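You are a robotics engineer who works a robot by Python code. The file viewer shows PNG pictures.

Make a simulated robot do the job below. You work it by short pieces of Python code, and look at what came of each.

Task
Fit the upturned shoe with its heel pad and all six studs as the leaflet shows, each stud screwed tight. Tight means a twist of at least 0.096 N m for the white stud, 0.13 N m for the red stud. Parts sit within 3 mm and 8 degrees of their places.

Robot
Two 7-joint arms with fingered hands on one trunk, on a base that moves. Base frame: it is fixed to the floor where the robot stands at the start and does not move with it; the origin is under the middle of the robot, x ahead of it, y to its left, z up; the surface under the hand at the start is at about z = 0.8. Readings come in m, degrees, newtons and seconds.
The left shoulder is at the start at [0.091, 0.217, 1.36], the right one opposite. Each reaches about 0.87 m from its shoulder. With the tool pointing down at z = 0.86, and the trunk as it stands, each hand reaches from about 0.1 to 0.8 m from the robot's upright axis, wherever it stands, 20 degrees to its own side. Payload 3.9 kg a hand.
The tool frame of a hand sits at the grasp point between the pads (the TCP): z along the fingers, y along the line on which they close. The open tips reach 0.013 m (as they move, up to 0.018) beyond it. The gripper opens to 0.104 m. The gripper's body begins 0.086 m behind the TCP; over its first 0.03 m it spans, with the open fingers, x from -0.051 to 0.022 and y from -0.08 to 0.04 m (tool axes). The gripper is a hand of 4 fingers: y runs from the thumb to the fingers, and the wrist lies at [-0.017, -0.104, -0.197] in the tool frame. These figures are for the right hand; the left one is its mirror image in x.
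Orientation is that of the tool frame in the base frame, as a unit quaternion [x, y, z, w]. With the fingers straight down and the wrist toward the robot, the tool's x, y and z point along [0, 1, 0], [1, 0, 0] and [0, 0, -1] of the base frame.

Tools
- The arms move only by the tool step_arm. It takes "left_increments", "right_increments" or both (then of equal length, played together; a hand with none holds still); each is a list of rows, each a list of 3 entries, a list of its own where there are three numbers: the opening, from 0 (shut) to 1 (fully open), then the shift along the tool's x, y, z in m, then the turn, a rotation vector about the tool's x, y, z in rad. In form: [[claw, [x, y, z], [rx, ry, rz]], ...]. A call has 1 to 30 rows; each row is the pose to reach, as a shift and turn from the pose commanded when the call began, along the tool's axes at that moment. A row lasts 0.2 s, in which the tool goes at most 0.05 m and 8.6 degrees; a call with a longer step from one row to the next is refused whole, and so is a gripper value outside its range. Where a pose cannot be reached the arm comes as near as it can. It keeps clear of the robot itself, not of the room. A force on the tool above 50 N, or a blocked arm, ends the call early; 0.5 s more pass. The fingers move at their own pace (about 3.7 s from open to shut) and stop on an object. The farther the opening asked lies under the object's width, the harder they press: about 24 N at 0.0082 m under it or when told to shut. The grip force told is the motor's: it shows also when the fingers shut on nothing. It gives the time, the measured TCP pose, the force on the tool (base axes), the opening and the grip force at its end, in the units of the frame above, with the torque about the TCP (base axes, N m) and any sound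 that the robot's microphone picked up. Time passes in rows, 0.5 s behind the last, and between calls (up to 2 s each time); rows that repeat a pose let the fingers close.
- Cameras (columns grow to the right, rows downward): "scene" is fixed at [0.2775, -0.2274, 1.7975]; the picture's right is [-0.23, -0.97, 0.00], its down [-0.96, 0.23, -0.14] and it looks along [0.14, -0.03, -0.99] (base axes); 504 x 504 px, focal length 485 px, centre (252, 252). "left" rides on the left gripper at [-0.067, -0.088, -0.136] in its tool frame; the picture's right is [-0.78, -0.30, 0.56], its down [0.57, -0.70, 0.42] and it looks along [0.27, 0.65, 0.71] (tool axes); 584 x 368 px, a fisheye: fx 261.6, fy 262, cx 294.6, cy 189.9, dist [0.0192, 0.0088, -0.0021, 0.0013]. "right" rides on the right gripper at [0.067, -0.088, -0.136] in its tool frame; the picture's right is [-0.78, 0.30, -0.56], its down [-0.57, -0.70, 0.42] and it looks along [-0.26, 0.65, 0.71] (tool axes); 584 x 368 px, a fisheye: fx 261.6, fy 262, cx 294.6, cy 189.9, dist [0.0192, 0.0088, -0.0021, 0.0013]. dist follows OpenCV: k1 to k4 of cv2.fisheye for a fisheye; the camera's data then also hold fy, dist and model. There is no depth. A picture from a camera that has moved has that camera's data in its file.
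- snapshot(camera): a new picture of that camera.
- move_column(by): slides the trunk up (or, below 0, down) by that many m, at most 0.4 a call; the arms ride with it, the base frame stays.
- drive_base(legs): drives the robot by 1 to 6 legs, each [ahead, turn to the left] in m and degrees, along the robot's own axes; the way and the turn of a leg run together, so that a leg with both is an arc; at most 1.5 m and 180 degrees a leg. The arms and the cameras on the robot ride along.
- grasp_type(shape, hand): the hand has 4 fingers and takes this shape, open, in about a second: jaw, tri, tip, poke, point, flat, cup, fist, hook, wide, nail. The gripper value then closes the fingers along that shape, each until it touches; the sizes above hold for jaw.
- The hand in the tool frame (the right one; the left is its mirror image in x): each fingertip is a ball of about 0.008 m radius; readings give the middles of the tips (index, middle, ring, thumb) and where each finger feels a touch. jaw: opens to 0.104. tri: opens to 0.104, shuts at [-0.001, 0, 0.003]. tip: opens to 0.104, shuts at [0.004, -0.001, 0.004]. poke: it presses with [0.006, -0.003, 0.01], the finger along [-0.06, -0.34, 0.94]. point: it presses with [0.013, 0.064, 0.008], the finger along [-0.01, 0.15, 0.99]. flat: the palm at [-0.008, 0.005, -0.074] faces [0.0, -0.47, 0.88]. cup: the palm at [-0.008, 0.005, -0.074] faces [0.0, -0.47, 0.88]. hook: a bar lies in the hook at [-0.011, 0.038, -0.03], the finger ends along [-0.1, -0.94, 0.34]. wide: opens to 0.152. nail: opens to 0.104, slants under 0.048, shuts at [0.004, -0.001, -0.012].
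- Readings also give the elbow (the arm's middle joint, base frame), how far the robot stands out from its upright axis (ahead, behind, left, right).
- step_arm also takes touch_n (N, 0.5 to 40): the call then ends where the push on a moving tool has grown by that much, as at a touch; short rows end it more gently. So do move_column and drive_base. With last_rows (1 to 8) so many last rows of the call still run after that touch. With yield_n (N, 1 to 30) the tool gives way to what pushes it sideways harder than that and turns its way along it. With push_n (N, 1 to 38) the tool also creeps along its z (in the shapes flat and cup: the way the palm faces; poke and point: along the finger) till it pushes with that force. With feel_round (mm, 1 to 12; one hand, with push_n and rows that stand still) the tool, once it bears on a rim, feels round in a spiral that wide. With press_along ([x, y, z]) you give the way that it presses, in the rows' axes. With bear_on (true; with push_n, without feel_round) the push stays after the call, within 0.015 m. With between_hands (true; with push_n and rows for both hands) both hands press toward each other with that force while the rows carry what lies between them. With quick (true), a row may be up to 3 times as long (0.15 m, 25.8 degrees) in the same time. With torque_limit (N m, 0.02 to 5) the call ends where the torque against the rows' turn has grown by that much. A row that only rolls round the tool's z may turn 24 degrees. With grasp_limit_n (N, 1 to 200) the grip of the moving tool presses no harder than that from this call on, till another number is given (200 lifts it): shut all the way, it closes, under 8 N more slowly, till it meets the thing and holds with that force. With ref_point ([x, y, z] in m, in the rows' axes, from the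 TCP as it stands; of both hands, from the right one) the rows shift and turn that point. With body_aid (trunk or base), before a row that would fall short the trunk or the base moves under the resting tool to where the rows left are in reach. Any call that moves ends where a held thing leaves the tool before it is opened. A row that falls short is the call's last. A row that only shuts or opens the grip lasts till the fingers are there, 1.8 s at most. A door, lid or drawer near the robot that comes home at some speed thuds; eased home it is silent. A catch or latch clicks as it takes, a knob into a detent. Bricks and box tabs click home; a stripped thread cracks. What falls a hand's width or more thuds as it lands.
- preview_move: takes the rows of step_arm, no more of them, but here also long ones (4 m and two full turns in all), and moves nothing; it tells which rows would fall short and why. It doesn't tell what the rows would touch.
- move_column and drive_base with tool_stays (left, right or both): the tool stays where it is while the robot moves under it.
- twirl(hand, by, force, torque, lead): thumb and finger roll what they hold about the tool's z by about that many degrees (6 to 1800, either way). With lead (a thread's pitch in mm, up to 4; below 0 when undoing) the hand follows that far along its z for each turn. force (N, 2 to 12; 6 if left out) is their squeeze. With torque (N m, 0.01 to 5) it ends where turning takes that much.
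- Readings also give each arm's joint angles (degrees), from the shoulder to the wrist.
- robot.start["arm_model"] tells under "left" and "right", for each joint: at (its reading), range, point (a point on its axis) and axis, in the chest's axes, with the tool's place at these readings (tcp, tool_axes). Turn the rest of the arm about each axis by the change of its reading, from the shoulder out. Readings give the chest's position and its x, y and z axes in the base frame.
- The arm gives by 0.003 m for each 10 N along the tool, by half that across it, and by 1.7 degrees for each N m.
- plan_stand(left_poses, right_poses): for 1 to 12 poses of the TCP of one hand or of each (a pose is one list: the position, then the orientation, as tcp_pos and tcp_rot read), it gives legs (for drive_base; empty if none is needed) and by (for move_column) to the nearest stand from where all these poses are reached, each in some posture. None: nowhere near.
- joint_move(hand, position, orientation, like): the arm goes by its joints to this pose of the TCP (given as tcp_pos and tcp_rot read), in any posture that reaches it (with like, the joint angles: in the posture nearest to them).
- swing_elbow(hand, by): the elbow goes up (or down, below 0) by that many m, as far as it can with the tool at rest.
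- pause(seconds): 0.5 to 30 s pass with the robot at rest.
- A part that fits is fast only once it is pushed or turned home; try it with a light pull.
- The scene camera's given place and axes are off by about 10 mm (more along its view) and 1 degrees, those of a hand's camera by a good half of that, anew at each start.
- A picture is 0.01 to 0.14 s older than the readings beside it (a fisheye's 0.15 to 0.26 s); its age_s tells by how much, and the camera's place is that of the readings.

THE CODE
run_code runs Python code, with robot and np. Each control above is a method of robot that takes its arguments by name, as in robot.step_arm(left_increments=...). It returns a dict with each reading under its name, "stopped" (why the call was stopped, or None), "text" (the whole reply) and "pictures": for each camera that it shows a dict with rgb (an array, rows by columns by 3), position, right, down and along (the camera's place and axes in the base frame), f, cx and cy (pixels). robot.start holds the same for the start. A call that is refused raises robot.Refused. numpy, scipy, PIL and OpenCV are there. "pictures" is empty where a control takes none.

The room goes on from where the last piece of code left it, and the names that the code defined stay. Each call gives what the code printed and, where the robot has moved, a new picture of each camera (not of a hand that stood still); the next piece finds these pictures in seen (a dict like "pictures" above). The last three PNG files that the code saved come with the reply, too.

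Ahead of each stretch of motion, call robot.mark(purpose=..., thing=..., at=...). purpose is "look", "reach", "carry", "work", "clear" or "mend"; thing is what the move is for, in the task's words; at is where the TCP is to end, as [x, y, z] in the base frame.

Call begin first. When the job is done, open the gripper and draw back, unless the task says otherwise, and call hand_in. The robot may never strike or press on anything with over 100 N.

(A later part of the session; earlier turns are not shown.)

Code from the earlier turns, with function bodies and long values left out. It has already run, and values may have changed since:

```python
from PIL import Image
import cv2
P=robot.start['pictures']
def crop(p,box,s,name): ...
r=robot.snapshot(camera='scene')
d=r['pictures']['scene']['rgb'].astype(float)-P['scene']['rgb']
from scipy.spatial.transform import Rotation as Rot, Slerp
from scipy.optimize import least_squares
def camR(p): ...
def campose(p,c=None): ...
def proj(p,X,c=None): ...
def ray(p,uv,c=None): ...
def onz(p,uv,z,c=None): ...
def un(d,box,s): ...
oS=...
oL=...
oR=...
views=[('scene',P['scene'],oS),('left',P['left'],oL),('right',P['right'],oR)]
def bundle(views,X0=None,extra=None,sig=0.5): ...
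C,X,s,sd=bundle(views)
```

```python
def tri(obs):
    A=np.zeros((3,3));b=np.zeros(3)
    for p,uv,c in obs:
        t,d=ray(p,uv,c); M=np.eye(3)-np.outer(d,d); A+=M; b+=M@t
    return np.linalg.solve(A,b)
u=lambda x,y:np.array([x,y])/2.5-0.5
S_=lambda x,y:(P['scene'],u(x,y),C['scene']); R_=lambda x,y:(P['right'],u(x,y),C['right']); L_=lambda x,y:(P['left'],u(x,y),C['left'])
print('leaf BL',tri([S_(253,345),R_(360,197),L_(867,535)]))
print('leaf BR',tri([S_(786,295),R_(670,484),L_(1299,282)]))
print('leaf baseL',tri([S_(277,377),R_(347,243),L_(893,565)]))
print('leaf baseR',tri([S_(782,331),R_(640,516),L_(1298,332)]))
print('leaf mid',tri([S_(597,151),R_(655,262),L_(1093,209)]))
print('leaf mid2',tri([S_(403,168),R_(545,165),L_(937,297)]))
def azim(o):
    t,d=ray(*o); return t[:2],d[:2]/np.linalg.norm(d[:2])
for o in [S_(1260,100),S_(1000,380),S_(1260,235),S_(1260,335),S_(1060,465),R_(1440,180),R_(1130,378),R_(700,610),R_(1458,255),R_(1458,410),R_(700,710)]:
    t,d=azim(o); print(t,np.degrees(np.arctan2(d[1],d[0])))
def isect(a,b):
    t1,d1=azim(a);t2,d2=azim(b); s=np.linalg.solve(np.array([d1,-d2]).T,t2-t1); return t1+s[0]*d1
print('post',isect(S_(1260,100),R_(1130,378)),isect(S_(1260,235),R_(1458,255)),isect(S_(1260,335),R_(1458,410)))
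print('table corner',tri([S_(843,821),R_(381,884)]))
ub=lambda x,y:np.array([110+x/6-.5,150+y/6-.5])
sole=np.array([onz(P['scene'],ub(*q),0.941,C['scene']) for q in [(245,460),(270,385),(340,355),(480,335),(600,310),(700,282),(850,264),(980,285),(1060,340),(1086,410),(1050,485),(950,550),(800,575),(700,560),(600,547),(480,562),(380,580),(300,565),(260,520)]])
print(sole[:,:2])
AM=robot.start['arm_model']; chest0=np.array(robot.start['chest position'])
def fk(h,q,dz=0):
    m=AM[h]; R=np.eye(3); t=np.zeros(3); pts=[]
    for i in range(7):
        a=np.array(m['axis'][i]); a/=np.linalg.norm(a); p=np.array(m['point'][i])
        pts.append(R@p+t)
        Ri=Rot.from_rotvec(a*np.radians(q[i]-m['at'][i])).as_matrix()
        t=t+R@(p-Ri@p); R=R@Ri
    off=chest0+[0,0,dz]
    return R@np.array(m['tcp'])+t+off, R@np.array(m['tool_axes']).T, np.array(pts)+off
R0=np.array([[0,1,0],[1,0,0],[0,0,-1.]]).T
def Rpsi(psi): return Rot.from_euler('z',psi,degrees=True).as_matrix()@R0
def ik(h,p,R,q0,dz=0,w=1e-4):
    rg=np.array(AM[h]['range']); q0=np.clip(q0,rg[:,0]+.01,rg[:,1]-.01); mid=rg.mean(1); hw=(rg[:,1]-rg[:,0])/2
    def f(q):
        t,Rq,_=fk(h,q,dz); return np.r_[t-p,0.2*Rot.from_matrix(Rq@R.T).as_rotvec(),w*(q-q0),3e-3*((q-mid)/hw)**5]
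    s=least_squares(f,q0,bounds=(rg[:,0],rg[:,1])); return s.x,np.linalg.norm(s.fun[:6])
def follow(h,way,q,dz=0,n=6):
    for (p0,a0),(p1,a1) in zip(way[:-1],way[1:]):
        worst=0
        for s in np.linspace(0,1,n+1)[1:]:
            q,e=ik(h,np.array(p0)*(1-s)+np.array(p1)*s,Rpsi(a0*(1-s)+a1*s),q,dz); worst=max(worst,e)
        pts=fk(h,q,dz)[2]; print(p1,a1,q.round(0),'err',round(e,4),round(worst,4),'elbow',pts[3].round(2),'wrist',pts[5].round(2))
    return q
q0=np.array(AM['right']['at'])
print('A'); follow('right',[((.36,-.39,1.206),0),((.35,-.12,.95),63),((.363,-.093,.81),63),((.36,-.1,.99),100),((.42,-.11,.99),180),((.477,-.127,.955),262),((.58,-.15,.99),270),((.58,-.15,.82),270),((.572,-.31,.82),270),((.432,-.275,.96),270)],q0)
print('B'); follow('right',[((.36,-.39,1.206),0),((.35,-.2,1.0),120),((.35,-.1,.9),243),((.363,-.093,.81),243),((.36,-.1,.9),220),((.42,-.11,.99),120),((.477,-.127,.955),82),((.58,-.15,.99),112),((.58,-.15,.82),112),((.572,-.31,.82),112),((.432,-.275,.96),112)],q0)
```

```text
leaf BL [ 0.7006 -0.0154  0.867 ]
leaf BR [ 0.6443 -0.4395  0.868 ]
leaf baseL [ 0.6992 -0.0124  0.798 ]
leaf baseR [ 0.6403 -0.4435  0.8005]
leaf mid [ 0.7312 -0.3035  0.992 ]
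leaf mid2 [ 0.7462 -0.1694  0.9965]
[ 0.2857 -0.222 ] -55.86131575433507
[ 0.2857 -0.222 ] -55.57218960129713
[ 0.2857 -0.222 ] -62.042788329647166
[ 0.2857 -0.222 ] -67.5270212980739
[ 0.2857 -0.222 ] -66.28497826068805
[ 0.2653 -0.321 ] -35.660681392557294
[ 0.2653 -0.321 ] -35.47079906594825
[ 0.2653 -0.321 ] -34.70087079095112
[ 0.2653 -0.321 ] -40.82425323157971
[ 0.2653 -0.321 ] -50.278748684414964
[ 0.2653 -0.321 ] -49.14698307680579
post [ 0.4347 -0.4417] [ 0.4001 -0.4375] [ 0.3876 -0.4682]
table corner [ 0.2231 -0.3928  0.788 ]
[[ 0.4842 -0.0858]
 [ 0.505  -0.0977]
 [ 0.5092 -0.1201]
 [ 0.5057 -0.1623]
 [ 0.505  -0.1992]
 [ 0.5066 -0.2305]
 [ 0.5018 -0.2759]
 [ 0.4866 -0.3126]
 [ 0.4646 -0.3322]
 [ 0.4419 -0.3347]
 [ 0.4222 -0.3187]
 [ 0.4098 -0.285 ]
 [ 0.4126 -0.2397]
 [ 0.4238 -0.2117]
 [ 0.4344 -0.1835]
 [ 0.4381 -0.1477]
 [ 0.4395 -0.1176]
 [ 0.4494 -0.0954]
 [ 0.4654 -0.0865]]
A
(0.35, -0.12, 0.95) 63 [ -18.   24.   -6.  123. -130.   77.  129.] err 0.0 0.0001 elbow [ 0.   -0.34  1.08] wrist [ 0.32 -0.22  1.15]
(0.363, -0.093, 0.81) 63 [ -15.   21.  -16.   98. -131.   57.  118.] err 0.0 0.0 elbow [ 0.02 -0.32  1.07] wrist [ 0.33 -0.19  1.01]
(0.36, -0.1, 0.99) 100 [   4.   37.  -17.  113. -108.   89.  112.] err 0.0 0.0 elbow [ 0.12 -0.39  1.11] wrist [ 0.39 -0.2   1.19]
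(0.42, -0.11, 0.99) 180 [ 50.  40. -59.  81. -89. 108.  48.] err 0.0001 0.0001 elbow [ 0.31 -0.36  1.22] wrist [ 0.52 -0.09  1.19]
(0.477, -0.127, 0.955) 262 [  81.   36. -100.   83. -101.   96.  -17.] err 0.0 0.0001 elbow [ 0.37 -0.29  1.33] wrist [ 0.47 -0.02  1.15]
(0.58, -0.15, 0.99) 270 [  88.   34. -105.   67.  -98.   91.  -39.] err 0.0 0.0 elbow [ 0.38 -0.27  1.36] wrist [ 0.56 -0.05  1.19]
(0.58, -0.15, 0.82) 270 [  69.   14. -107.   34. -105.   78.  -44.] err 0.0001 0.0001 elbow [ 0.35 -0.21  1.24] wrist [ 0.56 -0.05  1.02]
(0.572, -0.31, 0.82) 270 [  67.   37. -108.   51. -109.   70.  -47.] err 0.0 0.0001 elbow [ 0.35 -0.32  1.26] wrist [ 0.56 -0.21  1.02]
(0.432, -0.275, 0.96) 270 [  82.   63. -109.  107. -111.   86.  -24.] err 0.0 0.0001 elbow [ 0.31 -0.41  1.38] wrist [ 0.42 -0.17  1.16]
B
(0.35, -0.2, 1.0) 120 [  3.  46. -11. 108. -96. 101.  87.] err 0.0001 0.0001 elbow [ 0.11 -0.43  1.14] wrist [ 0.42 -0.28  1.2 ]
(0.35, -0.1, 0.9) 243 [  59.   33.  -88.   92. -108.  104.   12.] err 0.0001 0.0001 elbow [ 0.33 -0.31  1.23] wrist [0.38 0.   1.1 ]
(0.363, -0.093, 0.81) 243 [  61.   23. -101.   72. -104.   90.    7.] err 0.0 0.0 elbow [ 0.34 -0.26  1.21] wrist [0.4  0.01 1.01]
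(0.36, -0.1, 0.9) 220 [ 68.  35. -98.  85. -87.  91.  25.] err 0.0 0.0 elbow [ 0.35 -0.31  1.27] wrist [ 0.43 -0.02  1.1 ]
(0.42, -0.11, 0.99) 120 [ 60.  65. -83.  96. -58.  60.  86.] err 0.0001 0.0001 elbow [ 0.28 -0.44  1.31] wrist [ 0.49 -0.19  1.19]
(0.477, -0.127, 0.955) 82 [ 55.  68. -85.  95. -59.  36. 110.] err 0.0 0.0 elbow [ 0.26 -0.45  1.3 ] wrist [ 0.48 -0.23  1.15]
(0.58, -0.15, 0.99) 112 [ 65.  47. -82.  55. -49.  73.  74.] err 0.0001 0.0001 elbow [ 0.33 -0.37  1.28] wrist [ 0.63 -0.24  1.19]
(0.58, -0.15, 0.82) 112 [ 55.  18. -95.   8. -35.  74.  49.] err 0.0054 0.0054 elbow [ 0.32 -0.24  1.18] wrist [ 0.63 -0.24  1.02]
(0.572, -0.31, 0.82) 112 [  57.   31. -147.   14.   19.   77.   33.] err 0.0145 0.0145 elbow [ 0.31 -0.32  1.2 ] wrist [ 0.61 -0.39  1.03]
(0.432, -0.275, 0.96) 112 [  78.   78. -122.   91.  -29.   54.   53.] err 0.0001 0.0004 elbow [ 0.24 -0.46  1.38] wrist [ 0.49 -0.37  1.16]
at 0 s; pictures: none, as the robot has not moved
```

```python
last=robot.start
def meas(h='right',r=None):
    r=r or last; return np.array(r[h+'_tcp_pos'],float),Rot.from_quat(r[h+'_tcp_rot']).as_matrix()
cmd={h:meas(h) for h in('left','right')}
def psi_of(R): return np.degrees(np.arctan2(R[1,1],R[0,1]))
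def bez(pts,s):
    pts=[np.array(p,float) for p in pts]
    while len(pts)>1: pts=[a*(1-s)+b*s for a,b in zip(pts[:-1],pts[1:])]
    return pts[0]
def ease(n,a=0.25):
    t=np.linspace(0,1,n+1)[1:]; v=1/(1-a)
    return np.where(t<a,v*t*t/(2*a),np.where(t>1-a,1-v*(1-t)**2/(2*a),v*(t-a/2)))
def rows_of(poses,h='right'):
    p0,Rc=cmd[h]; out=[]
    for g,p,R in poses:
        out.append([float(np.clip(g,0,1)),[float(x) for x in Rc.T@(np.array(p)-p0)],[float(x) for x in Rot.from_matrix(Rc.T@R).as_rotvec()]])
    return out
def steps(poses,h='right'):
    ps=[cmd[h]]+[(p,R) for g,p,R in poses]
    return max(np.linalg.norm(np.array(a[0])-b[0]) for a,b in zip(ps[:-1],ps[1:])),max(np.degrees(Rot.from_matrix(a[1].T@b[1]).magnitude()) for a,b in zip(ps[:-1],ps[1:]))
log=[]
def show(r,h='right'):
    skip=('left_' if h=='right' else 'right_','chest axes','stands out','robot x','trunk travel')
    print('\n'.join(l for l in r['text'].split('\n') if not l.startswith(skip)))
def go(poses,left=None,quiet=False,**kw):
    global last
    a=dict(right_increments=rows_of(poses))
    if left is not None: a['left_increments']=rows_of(left,'left')
    r=robot.step_arm(**a,**kw); last=r; log.append(r)
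    if r['stopped'] or 'push_n' in kw or 'yield_n' in kw: cmd['right']=meas('right')
    else: cmd['right']=(np.array(poses[-1][1],float),poses[-1][2])
    if left is not None: cmd['left']=meas('left')
    if not quiet: show(r)
    return r
ss=ease(16)
pr=[(1,bez([cmd['right'][0],(0.33,-0.22,1.19),(0.35,-0.095,1.06),(0.358,-0.093,0.885)],s),Rpsi(63.5*s)) for s in ss]
pl=[(1,bez([cmd['left'][0],(0.5,0.12,1.2),(0.46,0.27,1.19)],s),Rpsi(25*s)) for s in ss]
print(steps(pr),steps(pl,'left'))
print(robot.preview_move(right_increments=rows_of(pr),left_increments=rows_of(pl,'left'))['text'])
follow('left',[(tuple(cmd['left'][0]),0),((.46,.27,1.19),25)],np.array(AM['left']['at']))
long=[pr[7],pr[-1]]+[(1,p,Rpsi(a)) for p,a in [((.363,-.093,.81),63),((.35,-.1,.99),100),((.42,-.11,.99),170),((.45,-.12,.99),220),((.477,-.127,.955),262),((.58,-.15,.99),270),((.585,-.11,.82),270),((.572,-.31,.82),270),((.432,-.275,.96),270)]]
r=robot.preview_move(right_increments=rows_of(long)); print(r)
```

```text
(np.float64(0.04036200760499579), np.float64(5.291666666666673)) (np.float64(0.0261450602567574), np.float64(2.0833333333333357))
right hand would fall short: row 5, 6, 7, 8, 9 (row 5: joint 4, 6, 7 at its end (1 is at the shoulder); short by 0.02 m and 2.0 degrees; another posture of the arm reaches the last pose; with body_aid the robot looks for a place from which the rows are in reach)
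left fingertips at the last pose, as now bent (base frame): [[0.519, 0.285, 1.188], [0.51, 0.306, 1.187], [0.5, 0.328, 1.191], [0.406, 0.246, 1.19]]
right fingertips at the last pose, as now bent (base frame): [[0.373, -0.034, 0.883], [0.394, -0.044, 0.882], [0.415, -0.055, 0.886], [0.33, -0.146, 0.885]]
(0.46, 0.27, 1.19) 25 [  79.  104.  -70.  131. -108.   74. -104.] err 0.0001 0.0001 elbow [0.13 0.49 1.44] wrist [0.36 0.24 1.39]
{'stopped': None, 'text': 'right hand would fall short: row 1, 6, 7, 8, 9, 10, 11 (row 1: joint 4, 7 at its end (1 is at the shoulder); short by 0.094 m and 12.0 degrees; another posture of the arm reaches the last pose; with body_aid the robot looks for a place from which the rows are in reach)\nright fingertips at the last pose, as now bent (base frame): [[0.443, -0.334, 0.958], [0.42, -0.335, 0.957], [0.396, -0.334, 0.961], [0.431, -0.215, 0.96]]', 'right hand would fall short': 'row 1, 6, 7, 8, 9, 10, 11 (row 1: joint 4, 7 at its end (1 is at the shoulder); short by 0.094 m and 12.0 degrees; another posture of the arm reaches the last pose; with body_aid the robot looks for a place from which the rows are in reach)', 'right fingertips at the last pose, as now bent (base frame)': [[0.443, -0.334, 0.958], [0.42, -0.335, 0.957], [0.396, -0.334, 0.961], [0.431, -0.215, 0.96]], 'pictures': {}}
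at 0 s; pictures: scene
```

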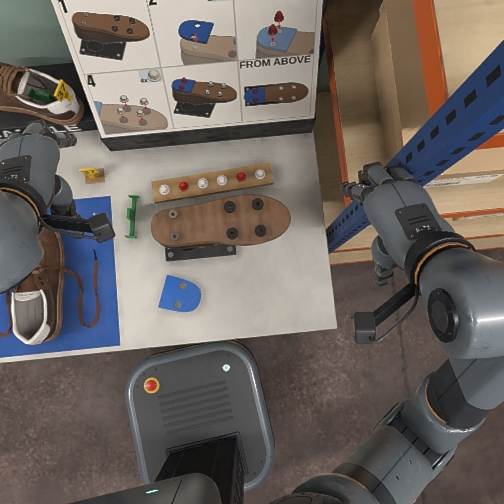

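```python
def pv(poses):
    t=robot.preview_move(right_increments=rows_of(poses))['text']; print(t.split('\n')[0])
p0=cmd['right'][0]
for ctrl in [[(0.35,-0.28,1.10),(0.34,-0.11,1.02)],[(0.36,-0.26,1.12),(0.35,-0.10,1.04)],[(0.34,-0.29,1.08),(0.33,-0.12,1.0)]]:
    pr=[(1,bez([p0,*ctrl,(0.358,-0.093,0.885)],s),Rpsi(63.5*s)) for s in ss]; pv(pr)
pre=[pr[i] for i in (3,5,7,9,11,15)]
for way in [
 [((.363,-.093,.81),63),((.35,-.1,.98),85),((.38,-.1,.99),120),((.41,-.11,.99),150),((.43,-.11,.99),180),((.45,-.12,.99),210),((.47,-.12,.99),240),((.477,-.127,.955),262),((.58,-.15,.99),270),((.585,-.11,.82),270),((.572,-.31,.82),270),((.432,-.275,.96),270)],
 [((.363,-.093,.81),63),((.35,-.1,.98),85),((.42,-.12,.98),120),((.47,-.13,.98),150),((.48,-.13,.98),180),((.48,-.13,.98),210),((.48,-.13,.98),240),((.477,-.127,.955),262),((.58,-.15,.99),270),((.585,-.11,.82),270),((.572,-.31,.82),270),((.432,-.275,.96),270)]]:
    pv(pre+[(1,p,Rpsi(a)) for p,a in way])
```

```text
every row is in reach
every row is in reach
every row is in reach
right hand would fall short: row 12, 13, 14, 15, 16, 17, 18 (row 12: joint 5, 7 at its end (1 is at the shoulder); short by 0.011 m and 168.0 degrees; another posture of the arm reaches the last pose; with body_aid the robot looks for a place from which the rows are in reach)
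right hand would fall short: row 12, 13, 14, 15, 16, 17, 18 (row 12: joint 5, 7 at its end (1 is at the shoulder); short by 0.001 m and 166.0 degrees; another posture of the arm reaches the last pose; with body_aid the robot looks for a place from which the rows are in reach)
at 0 s; pictures: scene
```

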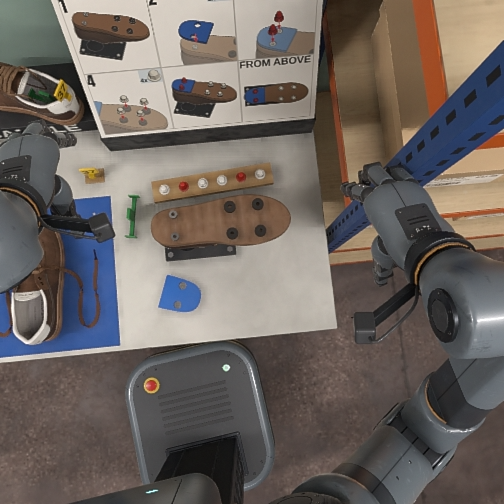

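```python
def rows_of(poses,h='right'):
    p0,Rc=cmd[h]; out=[]; prev=np.zeros(3)
    for g,p,R in poses:
        v=Rot.from_matrix(Rc.T@R).as_rotvec(); n=np.linalg.norm(v)
        if n>1:
            w=v*(n-2*np.pi)/n
            if np.linalg.norm(w-prev)<np.linalg.norm(v-prev): v=w
        prev=v
        out.append([float(np.clip(g,0,1)),[float(x) for x in Rc.T@(np.array(p)-p0)],[float(x) for x in v]])
    return out
for way in [
 [((.363,-.093,.81),63),((.35,-.1,.98),85),((.38,-.1,.99),120),((.41,-.11,.99),150),((.43,-.11,.99),175),((.45,-.12,.99),210),((.47,-.12,.99),240),((.477,-.127,.955),262),((.58,-.15,.99),270),((.585,-.11,.82),270),((.572,-.31,.82),270),((.432,-.275,.96),270)],
 [((.363,-.093,.81),63),((.35,-.1,.98),85),((.42,-.12,.98),120),((.47,-.13,.98),150),((.48,-.13,.98),175),((.48,-.13,.98),210),((.48,-.13,.98),240),((.477,-.127,.955),262),((.58,-.15,.99),270),((.585,-.11,.82),270),((.572,-.31,.82),270),((.432,-.275,.96),270)]]:
    pv(pre+[(1,p,Rpsi(a)) for p,a in way])
```

```text
right hand would fall short: row 12, 13, 14, 15, 16, 17 (row 12: the arm would meet the other arm; short by 0.021 m and 34.0 degrees; another posture of the arm reaches the last pose; with body_aid the robot looks for a place from which the rows are in reach)
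right hand would fall short: row 12, 13, 14, 15, 16, 17 (row 12: the arm would meet the other arm; short by 0.0 m and 18.0 degrees; another posture of the arm reaches the last pose; with body_aid the robot looks for a place from which the rows are in reach)
at 0 s; pictures: scene
```

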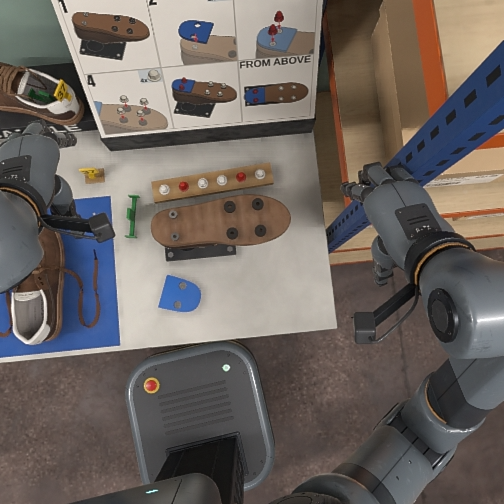

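```python
pr=[(1,bez([p0,(0.35,-0.27,1.11),(0.335,-0.105,1.03),(0.358,-0.093,0.875)],s),Rpsi(63.5*s)) for s in ss]
pl=[(1,bez([cmd['left'][0],(0.51,0.12,1.19),(0.48,0.28,1.15)],s),Rpsi(30*s)) for s in ss]
allr=[pr[i] for i in (3,5,7,9,11,15)]+[(1,p,Rpsi(a)) for p,a in way]
alll=[pl[i] for i in (3,5,7,9,11,15)]+[pl[-1]]*len(way)
t1=robot.preview_move(right_increments=rows_of(allr),left_increments=rows_of(alll,'left'))['text']; print(t1)
t2=robot.preview_move(right_increments=rows_of(pr),left_increments=rows_of(pl,'left'))['text']; print(t2)
for g,p,R in pr: print(p, p+R@np.array([-.051,.075,0.012]))
if t1.startswith('every') and t2.startswith('every'):
    robot.mark(purpose='reach',thing='heel pad',at=[0.358,-0.093,0.875])
    r=go(pr,left=pl); V1=r['pictures']; print(V1.keys())
    r=robot.grasp_type(shape='tri',hand='right'); last=r; show(r)
```

```text
every row is in reach
left fingertips at the last pose, as now bent (base frame): [[0.537, 0.3, 1.148], [0.527, 0.32, 1.147], [0.515, 0.341, 1.151], [0.428, 0.251, 1.15]]
right fingertips at the last pose, as now bent (base frame): [[0.443, -0.334, 0.958], [0.42, -0.335, 0.957], [0.396, -0.334, 0.961], [0.431, -0.215, 0.96]]
every row is in reach
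left fingertips at the last pose, as now bent (base frame): [[0.537, 0.3, 1.148], [0.527, 0.32, 1.147], [0.515, 0.341, 1.151], [0.428, 0.251, 1.15]]
right fingertips at the last pose, as now bent (base frame): [[0.373, -0.034, 0.873], [0.394, -0.044, 0.872], [0.415, -0.055, 0.876], [0.33, -0.146, 0.875]]
[ 0.3603 -0.3864  1.2032] [ 0.4359 -0.4366  1.1912]
[ 0.3593 -0.375   1.1943] [ 0.4365 -0.4224  1.1823]
[ 0.3575 -0.3554  1.1795] [ 0.4374 -0.3983  1.1675]
[ 0.3551 -0.3273  1.159 ] [ 0.4382 -0.3636  1.147 ]
[ 0.3525 -0.2947  1.1357] [ 0.4386 -0.3233  1.1237]
[ 0.3501 -0.2624  1.112 ] [ 0.4385 -0.2829  1.1   ]
[ 0.3481 -0.2309  1.0878] [ 0.438  -0.2432  1.0758]
[ 0.3467 -0.201   1.0627] [ 0.4373 -0.2049  1.0507]
[ 0.346  -0.1734  1.0363] [ 0.4366 -0.1689  1.0243]
[ 0.3461 -0.1487  1.0084] [ 0.4359 -0.1359  0.9964]
[ 0.3472 -0.1276  0.9786] [ 0.4354 -0.1066  0.9666]
[ 0.3495 -0.1108  0.9467] [ 0.4354 -0.0818  0.9347]
[ 0.3525 -0.1002  0.9167] [ 0.4358 -0.0643  0.9047]
[ 0.3553 -0.0953  0.894 ] [ 0.4364 -0.0546  0.882 ]
[ 0.3573 -0.0934  0.8798] [ 0.4369 -0.05    0.8678]
[ 0.358 -0.093  0.875] [ 0.4371 -0.0486  0.863 ]
t: 3.6
right_tcp_pos: [0.3585, -0.0926, 0.8766]
right_tcp_rot: [0.229, 0.973, 0.0, -0.001]
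right_wrist_force: [0.7, 0.2, 0.3]
right_torque: [0.01, -0.02, 0.01]
right_finger_gap: 0.1041
right_gripper_force: 0.1
right_shape: jaw
right_fingertips: [[0.0122, 0.0593, 0.0024], [-0.0111, 0.0595, 0.0036], [-0.0354, 0.0597, -0.0001], [0.0001, -0.06, 0.001]]
right_joint angles: [-15.7, 24.8, -15.2, 110.9, -131.8, 64.5, 126.8]
right_elbow: [0.0129, -0.3334, 1.0795]
left joints allow a turn about the tool's z of: [50.0, -300.0]
right joints allow a turn about the tool's z of: [40.0, -300.0]
chest position: [0.0001, 0.0005, 1.3413]
dict_keys([])
t: 4.5
right_tcp_pos: [0.3566, -0.0938, 0.8761]
right_tcp_rot: [0.23, 0.973, -0.002, -0.001]
right_wrist_force: [0.2, -0.3, -0.4]
right_torque: [-0.02, 0.02, -0.02]
right_finger_gap: 0.1039
right_gripper_force: 0.1
right_shape: tri
right_fingertips: [[0.0122, 0.0593, 0.0024], [-0.0111, 0.0595, 0.0036], [-0.0301, -0.0064, -0.0506], [0.0001, -0.06, 0.001]]
right_joint angles: [-15.8, 24.8, -15.1, 111.0, -131.7, 64.4, 126.7]
right_elbow: [0.0127, -0.3368, 1.0812]
chest position: [0.0003, 0.0005, 1.3413]
at 4 s; pictures: scene, right, left
```

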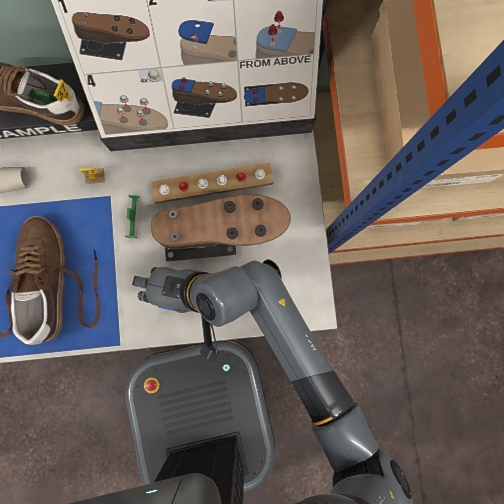

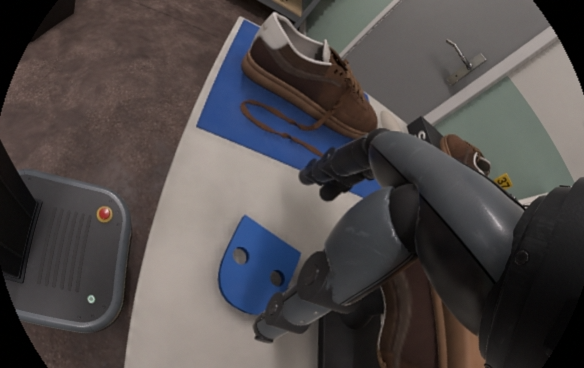

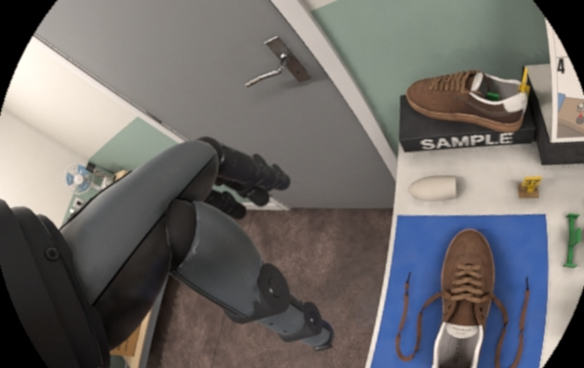

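```python
V1=dict(seen)
print({a:b for a,b in V1['right'].items() if a!='rgb'})
def cam_in_tool(p,pose):
    R,t=campose(p); return pose[1].T@(t-pose[0]), pose[1].T@R
print(cam_in_tool(V1['right'],meas())); print(cam_in_tool(P['right'],meas('right',robot.start)))
crop(V1['right'],(200,200,330,350),8,'a.png')
crop(V1['right'],(170,0,450,368),3.5,'b.png')
crop(V1['scene'],(0,150,160,370),5,'c.png')
for k in ['Pa','Pb','Pc','Pd','C1','B1']: print(k,(proj(V1['right'],X[k],C['right'])+.5-[200,200])*8)
```

```text
{'position': array([ 0.2573, -0.1408,  1.0125]), 'right': array([ 0.8281, -0.0795,  0.5549]), 'down': array([ 0.1994, -0.8834, -0.4241]), 'along': array([ 0.524 ,  0.4618, -0.7157]), 'f': 261.6, 'cx': 294.6, 'cy': 189.9, 'fy': 262.0, 'dist': array([ 0.0192,  0.0088, -0.0021,  0.0013]), 'model': 'fisheye', 'age_s': 0.223}
(array([ 0.0679, -0.0871, -0.136 ]), array([[-0.7755, -0.5743, -0.2625],
       [ 0.2973, -0.6988,  0.6506],
       [-0.557 ,  0.4265,  0.7126]]))
(array([ 0.0671, -0.0899, -0.1383]), array([[-0.7756, -0.5735, -0.2636],
       [ 0.2972, -0.7003,  0.6491],
       [-0.5568,  0.4251,  0.7136]]))
Pa [[615.7938 592.2877]]
Pb [[333.4896 418.8792]]
Pc [[801.9083 405.9714]]
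Pd [[359.7462 106.8124]]
C1 [[976.9415 449.7001]]
B1 [[1068.5887  526.1323]]
at 4 s; pictures: a.png, b.png, c.png
```

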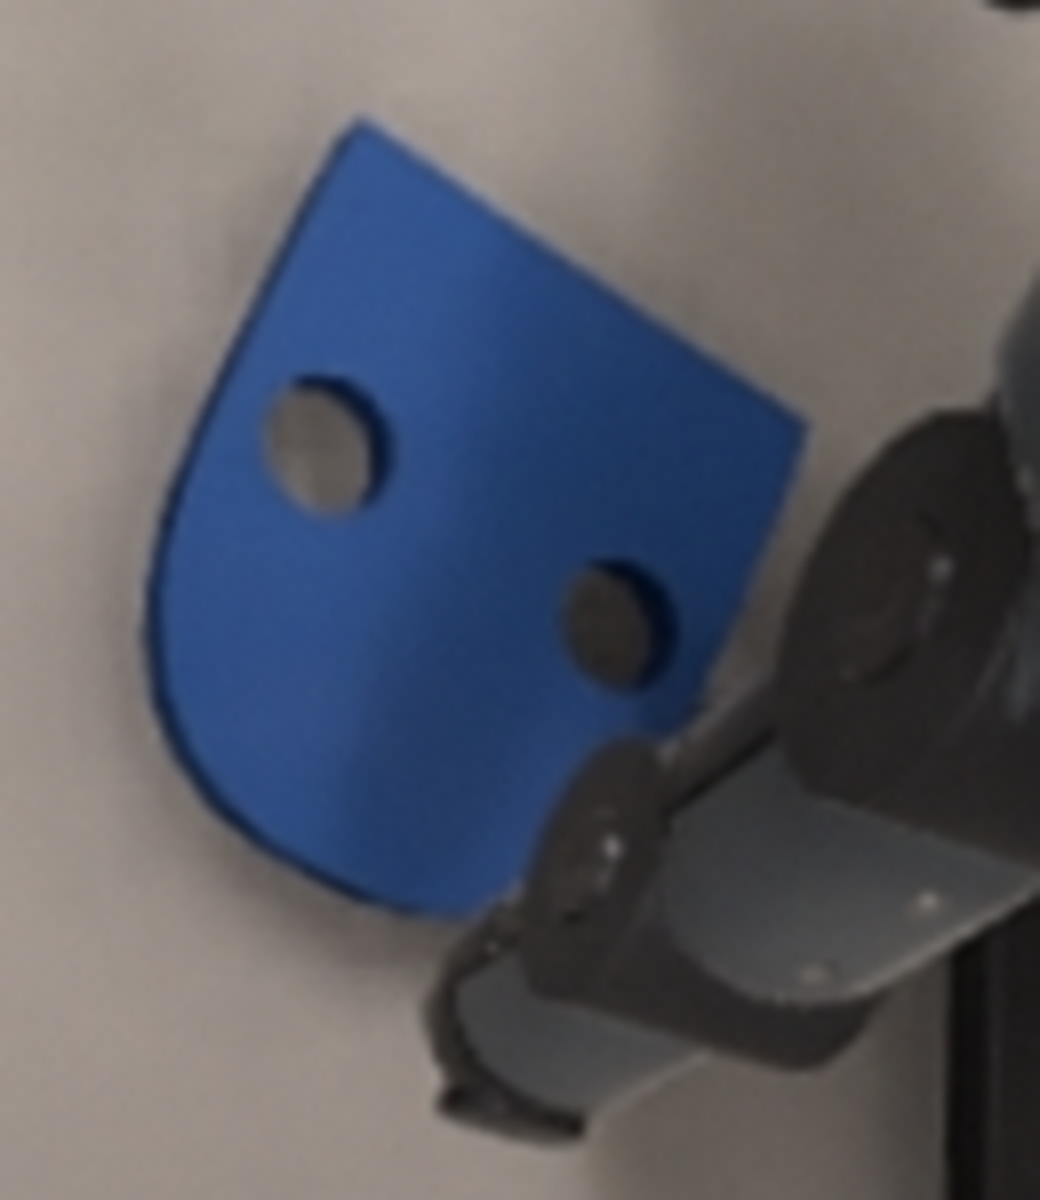

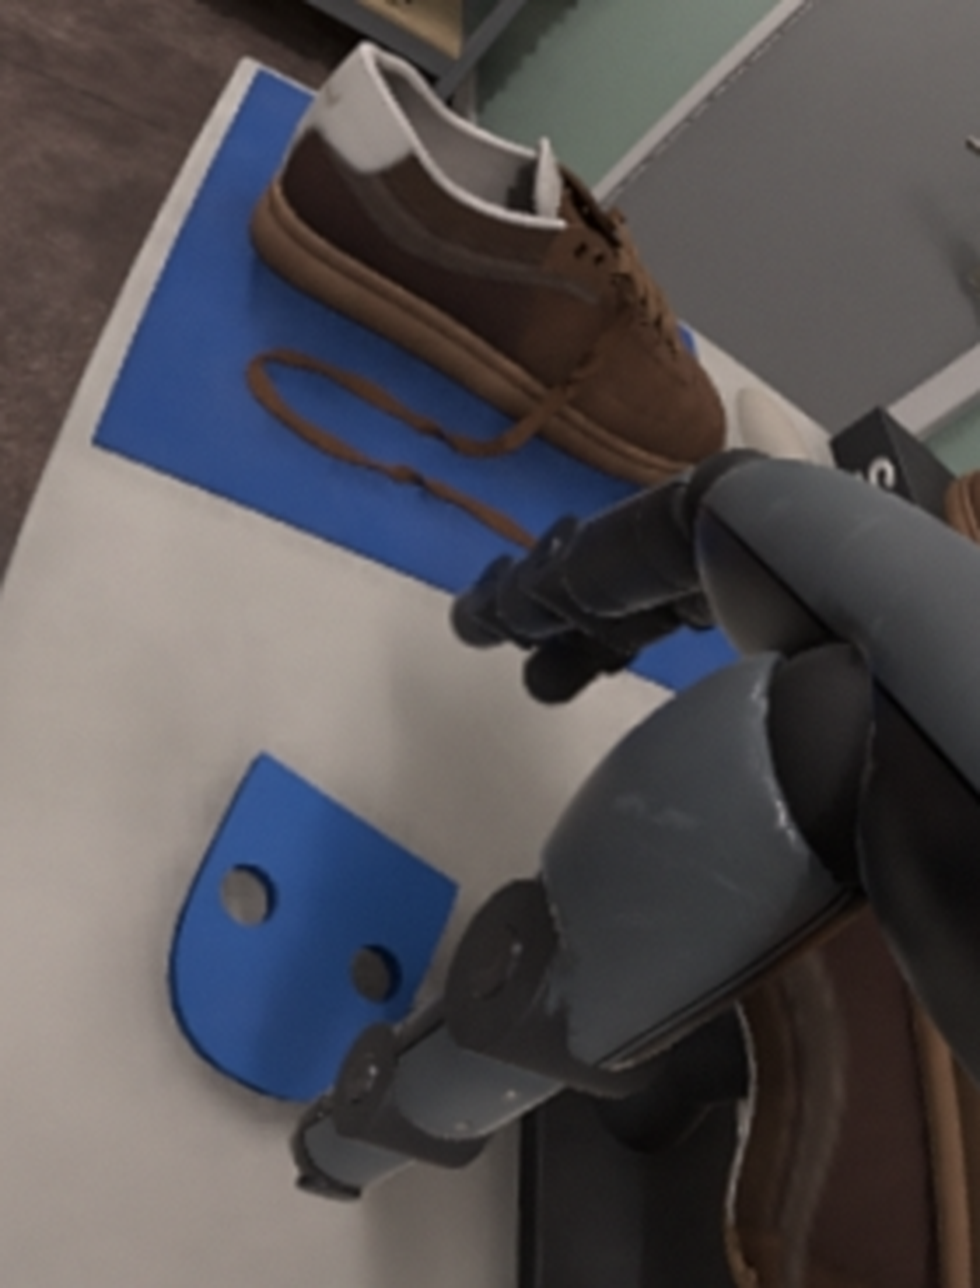

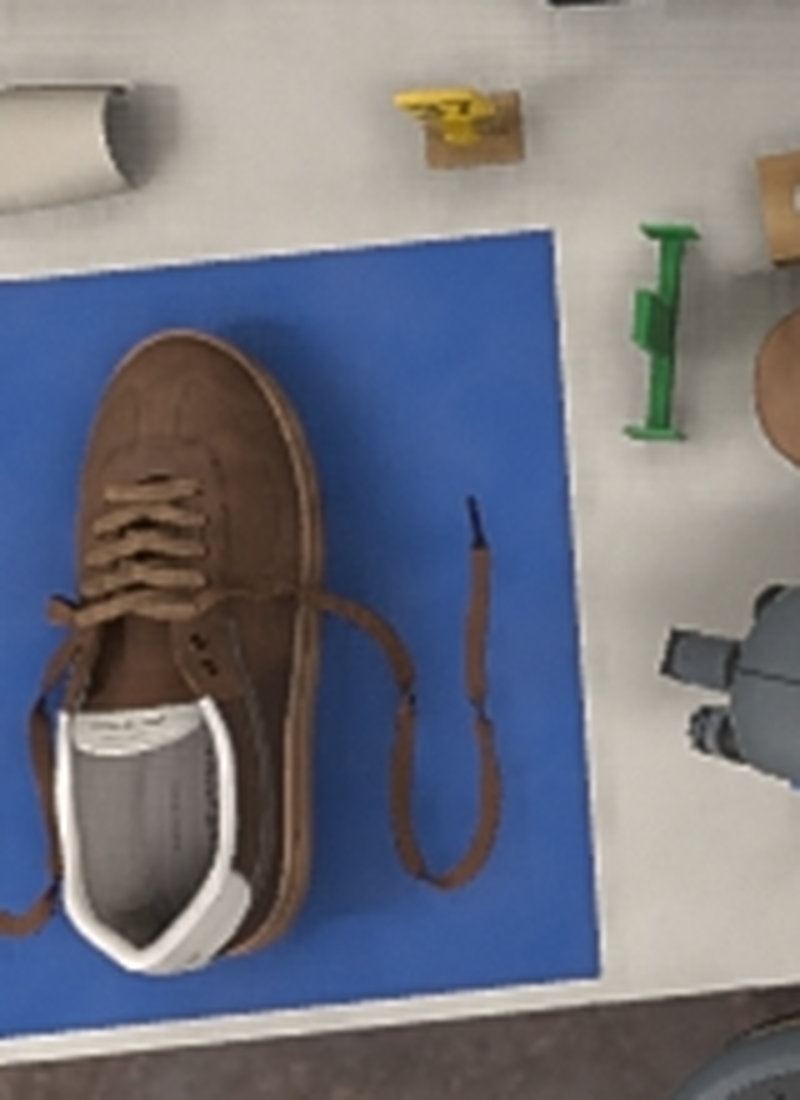

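```python
Mt=np.array([0.067,-0.088,-0.1363]); MR=camR(dict(right=[-0.7758,0.2970,-0.5567],down=[-0.5732,-0.7004,0.4253],along=[-0.2637,0.6491,0.7136]))
def mkview(p,pose):
    q=dict(p); R=pose[1]@MR; q['position']=pose[0]+pose[1]@Mt; q['right'],q['down'],q['along']=R.T; q['pose']=pose; return q
def bestpose(p,r=None,usecmd=True):
    pm,Rm=meas('right',r); R,t=campose(p); Rt=R@MR.T
    Rs=[Rm,Rt]; Rb=Rot.from_matrix(Rs).mean().as_matrix()
    ps=[pm,t-Rb@Mt]+([cmd['right'][0]] if usecmd else [])
    print('pose cands',*ps)
    return np.mean(ps,0),Rb
toolview=mkview(P['right'],(np.zeros(3),np.eye(3)))
v0=mkview(P['right'],bestpose(P['right'],robot.start,False))
v1=mkview(V1['right'],bestpose(V1['right']))
o1=un(dict(Pa=(621,625),Pb=(333,447),Pc=(808,427),Pd=(362,116)),(200,200),8)
o1.update(un(dict(M1=(93,442)),(170,0),3.5))
oS.update(un(dict(M1=(600,976),M2=(553,229),LT=(470,495)),(0,150),5))
oR.update(un(dict(M2=(467,76),LT=(202,151)),(30,100),6)); oR.update(un(dict(M1=(4,479)),(0,0),2.5))
oL.update(un(dict(M2=(476,1066),LT=(471,1286)),(250,0),4))
tipobs=[(np.array([-0.0111,0.0595,0.0036]),np.array([170+551/3.5-.5,675/3.5-.5])),(np.array([0.0122,0.0593,0.0024]),np.array([170+479/3.5-.5,618/3.5-.5]))]
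for a,b in tipobs: print(proj(toolview,a),proj(toolview,a,C['right']),b)
def bundle(views,X0=None,extra=None,sig=0.4,ps=0.0007,rs=0.0015):
    names=sorted({k for v in views for k in v[2]}); cams=['scene','left','right']; nv=len(views); o0=18+6*nv
    x0=[np.zeros(o0)]
    for n in names:
        if X0 and n in X0: x0.append(X0[n])
        else:
            v=[v for v in views if n in v[2]][0]; x0.append(onz(v[1],v[2][n],0.85))
    x0=np.concatenate(x0)
    def unp(x): return {c:x[6*i:6*i+6] for i,c in enumerate(cams)},{n:x[o0+3*i:o0+3+3*i] for i,n in enumerate(names)},x[18:o0].reshape(nv,6)
    def f(x):
        C,X,D=unp(x); r=[]
        for (cn,p,o),d in zip(views,D):
            ks=list(o); r.append(((proj(p,np.array([X[k] for k in ks]),C[cn]+d)-np.array([o[k] for k in ks]))/sig).ravel())
            r.append(d[:3]/ps); r.append(d[3:]/rs)
        for cn in cams:
            s=1 if cn=='scene' else 0.55
            r.append(C[cn][:3]/(np.array([.006,.006,.01])*s)); r.append(C[cn][3:]/(np.radians(.7)*s))
        for a,b in tipobs: r.append((proj(toolview,a,C['right'])[0]-b)/0.8)
        if extra: r.append(extra(C,X))
        return np.concatenate(r)
    s=least_squares(f,x0,loss='soft_l1',f_scale=2,x_scale=0.01)
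    C,X,D=unp(s.x); cov=np.linalg.pinv(s.jac.T@s.jac); sd=unp(np.sqrt(np.diag(cov)))
    return C,X,D,s,sd
def extra(C,X):
    r=[]
    for grp in (['Pa','Pb','Pc','Pd'],['F1','F2','F3','F4'],['H1','H2'],['T1','T2','T3','T4'],['M1','M2'],['B1','B2']):
        z=np.array([X[k][2] for k in grp]); r+=list((z-z.mean())/0.0003)
    return np.array(r)
views=[('scene',P['scene'],oS),('left',P['left'],oL),('right',v0,oR),('right',v1,o1)]
C,X,D,s,sd=bundle(views,X,extra)
print(C,sd[0]['right'],np.sqrt(np.mean(s.fun**2)))
for k in X: print(k,X[k],sd[1][k])
zt=X['Pa'][2]; c1=C['right']+D[3]
ua=lambda x,y:np.array([200+x/8-.5,200+y/8-.5])
mid=(X['Pa']+X['Pb'])/2; e=X['Pc']-X['Pd']+X['Pa']-X['Pb']; e/=np.linalg.norm(e); n=np.array([-e[1],e[0],0]); print(mid,np.degrees(np.arctan2(n[1],n[0])),np.linalg.norm(X['Pa']-X['Pb']),np.linalg.norm(X['Pc']-X['Pd']),(X['Pc']-mid)@n,(X['Pd']-mid)@n)
def ortho(p,c,o,ex,ey,w,h,res=0.0001):
    a,b=np.meshgrid((np.arange(int(w/res))-w/res/2+.5)*res,-(np.arange(int(h/res))-h/res/2+.5)*res)
    W=o+a.reshape(-1,1)*ex+b.reshape(-1,1)*ey; uv=proj(p,W,c).astype(np.float32)
    return cv2.remap(p['rgb'],uv[:,0].reshape(a.shape),uv[:,1].reshape(a.shape),cv2.INTER_CUBIC)
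Image.fromarray(ortho(v1,c1,mid,e,n,0.1,0.1)).save('a.png')
cp=campose(v1,c1)[1]-mid; print(cp@e,cp@n,cp[2])
```

```text
pose cands [ 0.3606 -0.3902  1.2062] [ 0.3587 -0.3901  1.2082]
pose cands [ 0.3566 -0.0938  0.8761] [ 0.3562 -0.0924  0.8758] [ 0.358 -0.093  0.875]
[[326.5261 191.0543]] [[328.1646 189.2055]] [326.9286 192.3571]
[[305.8895 173.9222]] [[308.1452 172.2663]] [306.3571 176.0714]
{'scene': array([-0.007 , -0.0093,  0.0043, -0.0118,  0.0067, -0.0064]), 'left': array([ 0.0024, -0.0048, -0.0032, -0.0049, -0.008 ,  0.0012]), 'right': array([-0.0012, -0.0003, -0.0047,  0.0034,  0.0024, -0.009 ])} [0.001  0.0011 0.0026 0.0046 0.0034 0.0032] 0.4556035618903584
B1 [ 0.4456 -0.0959  0.8155] [0.0026 0.0018 0.004 ]
B2 [ 0.4304 -0.2154  0.8156] [0.0025 0.0013 0.004 ]
C1 [ 0.4355 -0.0843  0.8094] [0.0026 0.0019 0.0043]
C2 [ 0.4182 -0.2258  0.8048] [0.0025 0.0013 0.0045]
F1 [ 0.4846 -0.2323  0.9539] [0.0028 0.0011 0.0034]
F2 [ 0.4377 -0.2267  0.9539] [0.0025 0.001  0.0034]
F3 [ 0.4788 -0.2822  0.9539] [0.0028 0.001  0.0034]
F4 [ 0.4311 -0.276   0.9538] [0.0025 0.0009 0.0034]
H1 [ 0.4943 -0.132   0.9518] [0.0028 0.0015 0.0033]
H2 [ 0.4543 -0.1268  0.9518] [0.0026 0.0015 0.0033]
LT [0.4936 0.0559 0.8056] [0.003  0.0029 0.0045]
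M1 [0.2905 0.0416 0.8037] [0.0019 0.0027 0.0033]
M2 [0.5968 0.0037 0.8038] [0.0033 0.0025 0.0034]
Pa [ 0.3795 -0.1056  0.8077] [0.0023 0.0016 0.0034]
Pb [ 0.344  -0.0878  0.8077] [0.0021 0.0017 0.0034]
Pc [ 0.4087 -0.0797  0.8076] [0.0024 0.0018 0.0034]
Pd [ 0.3477 -0.0483  0.8077] [0.0021 0.002  0.0034]
S1 [ 0.5804 -0.1111  0.8226] [0.0046 0.002  0.0109]
S2 [ 0.5779 -0.1512  0.8249] [0.0041 0.0018 0.0085]
S3 [ 0.5758 -0.191   0.823 ] [0.0038 0.0017 0.0074]
S4 [ 0.5727 -0.2305  0.8252] [0.0037 0.0017 0.0066]
S5 [ 0.5716 -0.2705  0.8232] [0.0036 0.0017 0.0062]
S6 [ 0.569  -0.3106  0.821 ] [0.0035 0.0015 0.0049]
T1 [ 0.6031 -0.0875  0.8167] [0.0036 0.0022 0.0044]
T2 [ 0.5884 -0.3374  0.8167] [0.0035 0.0016 0.0044]
T3 [ 0.5445 -0.3336  0.8167] [0.0032 0.0015 0.0044]
T4 [ 0.5592 -0.0853  0.8167] [0.0033 0.0021 0.0044]
[ 0.3617 -0.0967  0.8077] 62.964725089724894 0.03976067025830436 0.06862920671403436 0.03645531002113869 0.0367297731272441
-0.07425150343613453 -0.09007137602094402 0.2074459363243375
at 4 s; pictures: a.png
```

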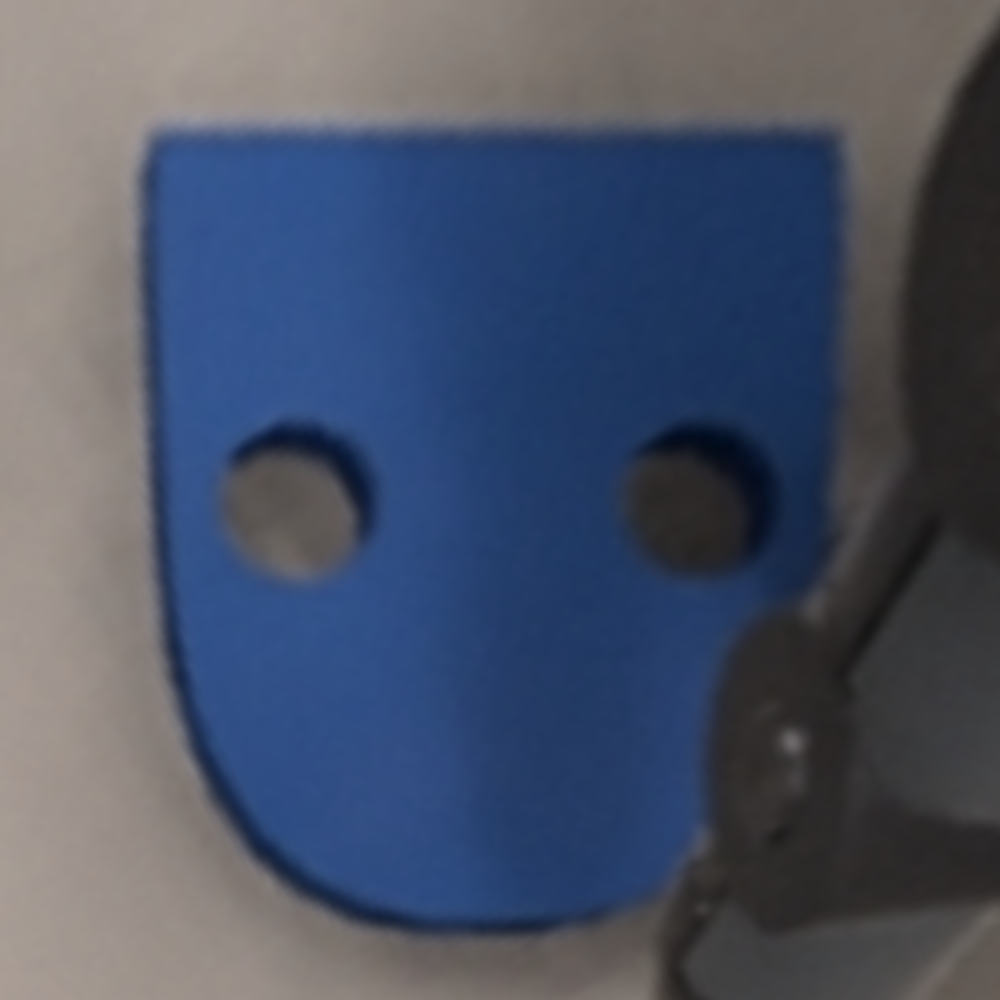

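```python
gp=mid-0.0024*n; print(gp)
robot.mark(purpose='reach',thing='heel pad',at=[float(gp[0]),float(gp[1]),0.815])
pa=cmd['right'][0]; pb=np.array([gp[0],gp[1],0.829])
r=go([(1-0.13*s,bez([pa,(gp[0],gp[1],0.855),pb],s),Rpsi(63.5-0.5*s)) for s in ease(4)])
tp=np.array(r['right_fingertips'])[[0,1,3]]
nn=np.cross(tp[0]-tp[2],tp[1]-tp[2]); nn/=np.linalg.norm(nn); nn*=np.sign(nn[2]); print(nn)
ax=np.cross(nn,[0,0,1]); Rt=Rot.from_rotvec(ax/np.linalg.norm(ax)*np.arcsin(np.linalg.norm(ax))).as_matrix()
Rg=Rpsi(63)@Rt
r=go([(0.87,(gp[0],gp[1],z),Rg) for z in [0.826,0.823]+list(np.arange(0.821,0.8059,-0.0015))],touch_n=2.5)
```

```text
[ 0.3607 -0.0988  0.8077]
t: 5.8
right_tcp_pos: [0.3596, -0.0977, 0.829]
right_tcp_rot: [0.233, 0.972, -0.002, 0.002]
right_wrist_force: [-0.8, -0.1, 0.4]
right_torque: [-0.04, -0.01, 0.02]
right_finger_gap: 0.0899
right_gripper_force: 0.0
right_shape: tri
right_fingertips: [[0.0125, 0.0529, 0.0042], [-0.011, 0.0525, 0.0039], [-0.0301, -0.0064, -0.054], [0.0001, -0.0534, 0.0026]]
right_joint angles: [-15.8, 23.5, -16.3, 102.7, -130.6, 58.2, 120.9]
right_elbow: [0.0155, -0.328, 1.0741]
right joints allow a turn about the tool's z of: [40.0, -300.0]
chest position: [0.0003, 0.0004, 1.3413]
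[-0.0125 -0.0136  0.9998]
t: 8.1
right_tcp_pos: [0.3596, -0.0987, 0.8157]
right_tcp_rot: [0.233, 0.972, 0.009, -0.002]
right_wrist_force: [0.1, 0.2, 1.2]
right_torque: [0.0, -0.02, -0.03]
right_finger_gap: 0.0887
right_gripper_force: 0.1
right_shape: tri
right_fingertips: [[0.0123, 0.0534, 0.0028], [-0.011, 0.0525, 0.0039], [-0.0301, -0.0064, -0.054], [0.0001, -0.0534, 0.0026]]
right_touch: [[0.0125, 0.053, 0.0093], -, -, -]
right_joint angles: [-15.7, 23.0, -16.5, 99.6, -128.4, 56.3, 118.0]
right_elbow: [0.0134, -0.3234, 1.0759]
right joints allow a turn about the tool's z of: [40.0, -300.0]
chest position: [0.0003, 0.0007, 1.3413]
stopped in row 9 (right hand): the force on the tool changed by as much as was asked; the commanded pose now lies on the row's line, as far along as the tool got
at 8 s; pictures: scene, right
```

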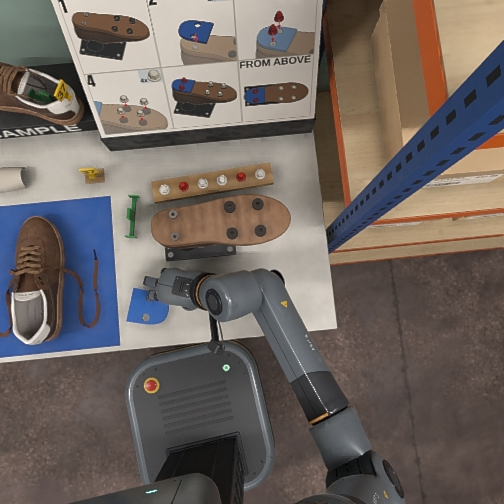

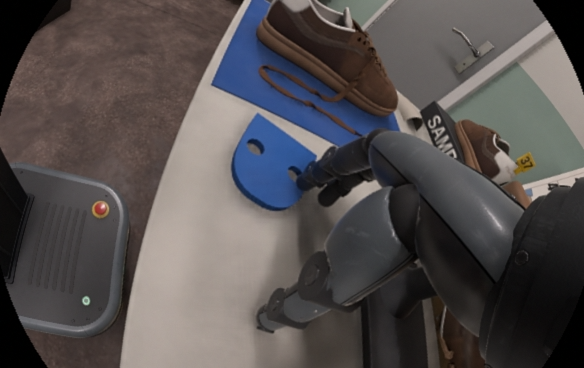

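```python
V2=dict(seen)
print(log[-2]['text'][-400:]); print('-----'); print(log[-1]['text'])
cmd['right']=(np.array([gp[0],gp[1],0.8155]),Rg)
v2=mkview(V2['right'],bestpose(V2['right']))
crop(V2['right'],(200,80,370,250),6,'a.png')
crop(V2['scene'],(100,250,220,360),8,'b.png')
Image.fromarray(ortho(v2,C['right'],np.array([gp[0],gp[1],0.8075]),e,n,0.24,0.24,0.0002)).save('c.png')
```

```text
angles: [-15.8, 23.5, -16.3, 102.7, -130.6, 58.2, 120.9]
right_elbow: [0.0155, -0.328, 1.0741]
right joints allow a turn about the tool's z of: [40.0, -300.0]
trunk travel left (down, up): [-0.793, 0.147]
robot x, y, heading: [-0.0034, 0.001, 0.0]
stands out: [0.55, 0.235, 0.568, 0.399]
chest position: [0.0003, 0.0004, 1.3413]
chest axes: [[1.0, 0.0, -0.0002], [0.0, 1.0, 0.0], [0.0002, 0.0, 1.0]]
-----
t: 8.1
left_tcp_pos: [0.4797, 0.28, 1.1493]
left_tcp_rot: [0.502, 0.865, -0.001, 0.001]
left_wrist_force: [-0.2, 0.7, -0.6]
left_torque: [-0.01, 0.0, 0.02]
left_finger_gap: 0.1039
left_gripper_force: 0.2
left_shape: jaw
left_fingertips: [[-0.0117, 0.0595, 0.0022], [0.0111, 0.0602, 0.0042], [0.0357, 0.0603, 0.0008], [-0.0003, -0.0603, 0.0013]]
left_joint angles: [70.8, 98.9, -68.0, 127.3, -115.2, 74.1, -97.5]
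left_elbow: [0.1578, 0.4927, 1.4265]
right_tcp_pos: [0.3596, -0.0987, 0.8157]
right_tcp_rot: [0.233, 0.972, 0.009, -0.002]
right_wrist_force: [0.1, 0.2, 1.2]
right_torque: [0.0, -0.02, -0.03]
right_finger_gap: 0.0887
right_gripper_force: 0.1
right_shape: tri
right_fingertips: [[0.0123, 0.0534, 0.0028], [-0.011, 0.0525, 0.0039], [-0.0301, -0.0064, -0.054], [0.0001, -0.0534, 0.0026]]
right_touch: [[0.0125, 0.053, 0.0093], -, -, -]
right_joint angles: [-15.7, 23.0, -16.5, 99.6, -128.4, 56.3, 118.0]
right_elbow: [0.0134, -0.3234, 1.0759]
right joints allow a turn about the tool's z of: [40.0, -300.0]
trunk travel left (down, up): [-0.794, 0.146]
robot x, y, heading: [-0.0034, 0.001, 0.0]
stands out: [0.55, 0.235, 0.569, 0.395]
chest position: [0.0003, 0.0007, 1.3413]
chest axes: [[1.0, 0.0, -0.0001], [0.0, 1.0, -0.0002], [0.0001, 0.0002, 1.0]]
stopped in row 9 (right hand): the force on the tool changed by as much as was asked; the commanded pose now lies on the row's line, as far along as the tool got
pose cands [ 0.3596 -0.0987  0.8157] [ 0.36   -0.0982  0.8158] [ 0.3607 -0.0988  0.8155]
at 8 s; pictures: a.png, b.png, c.png
```

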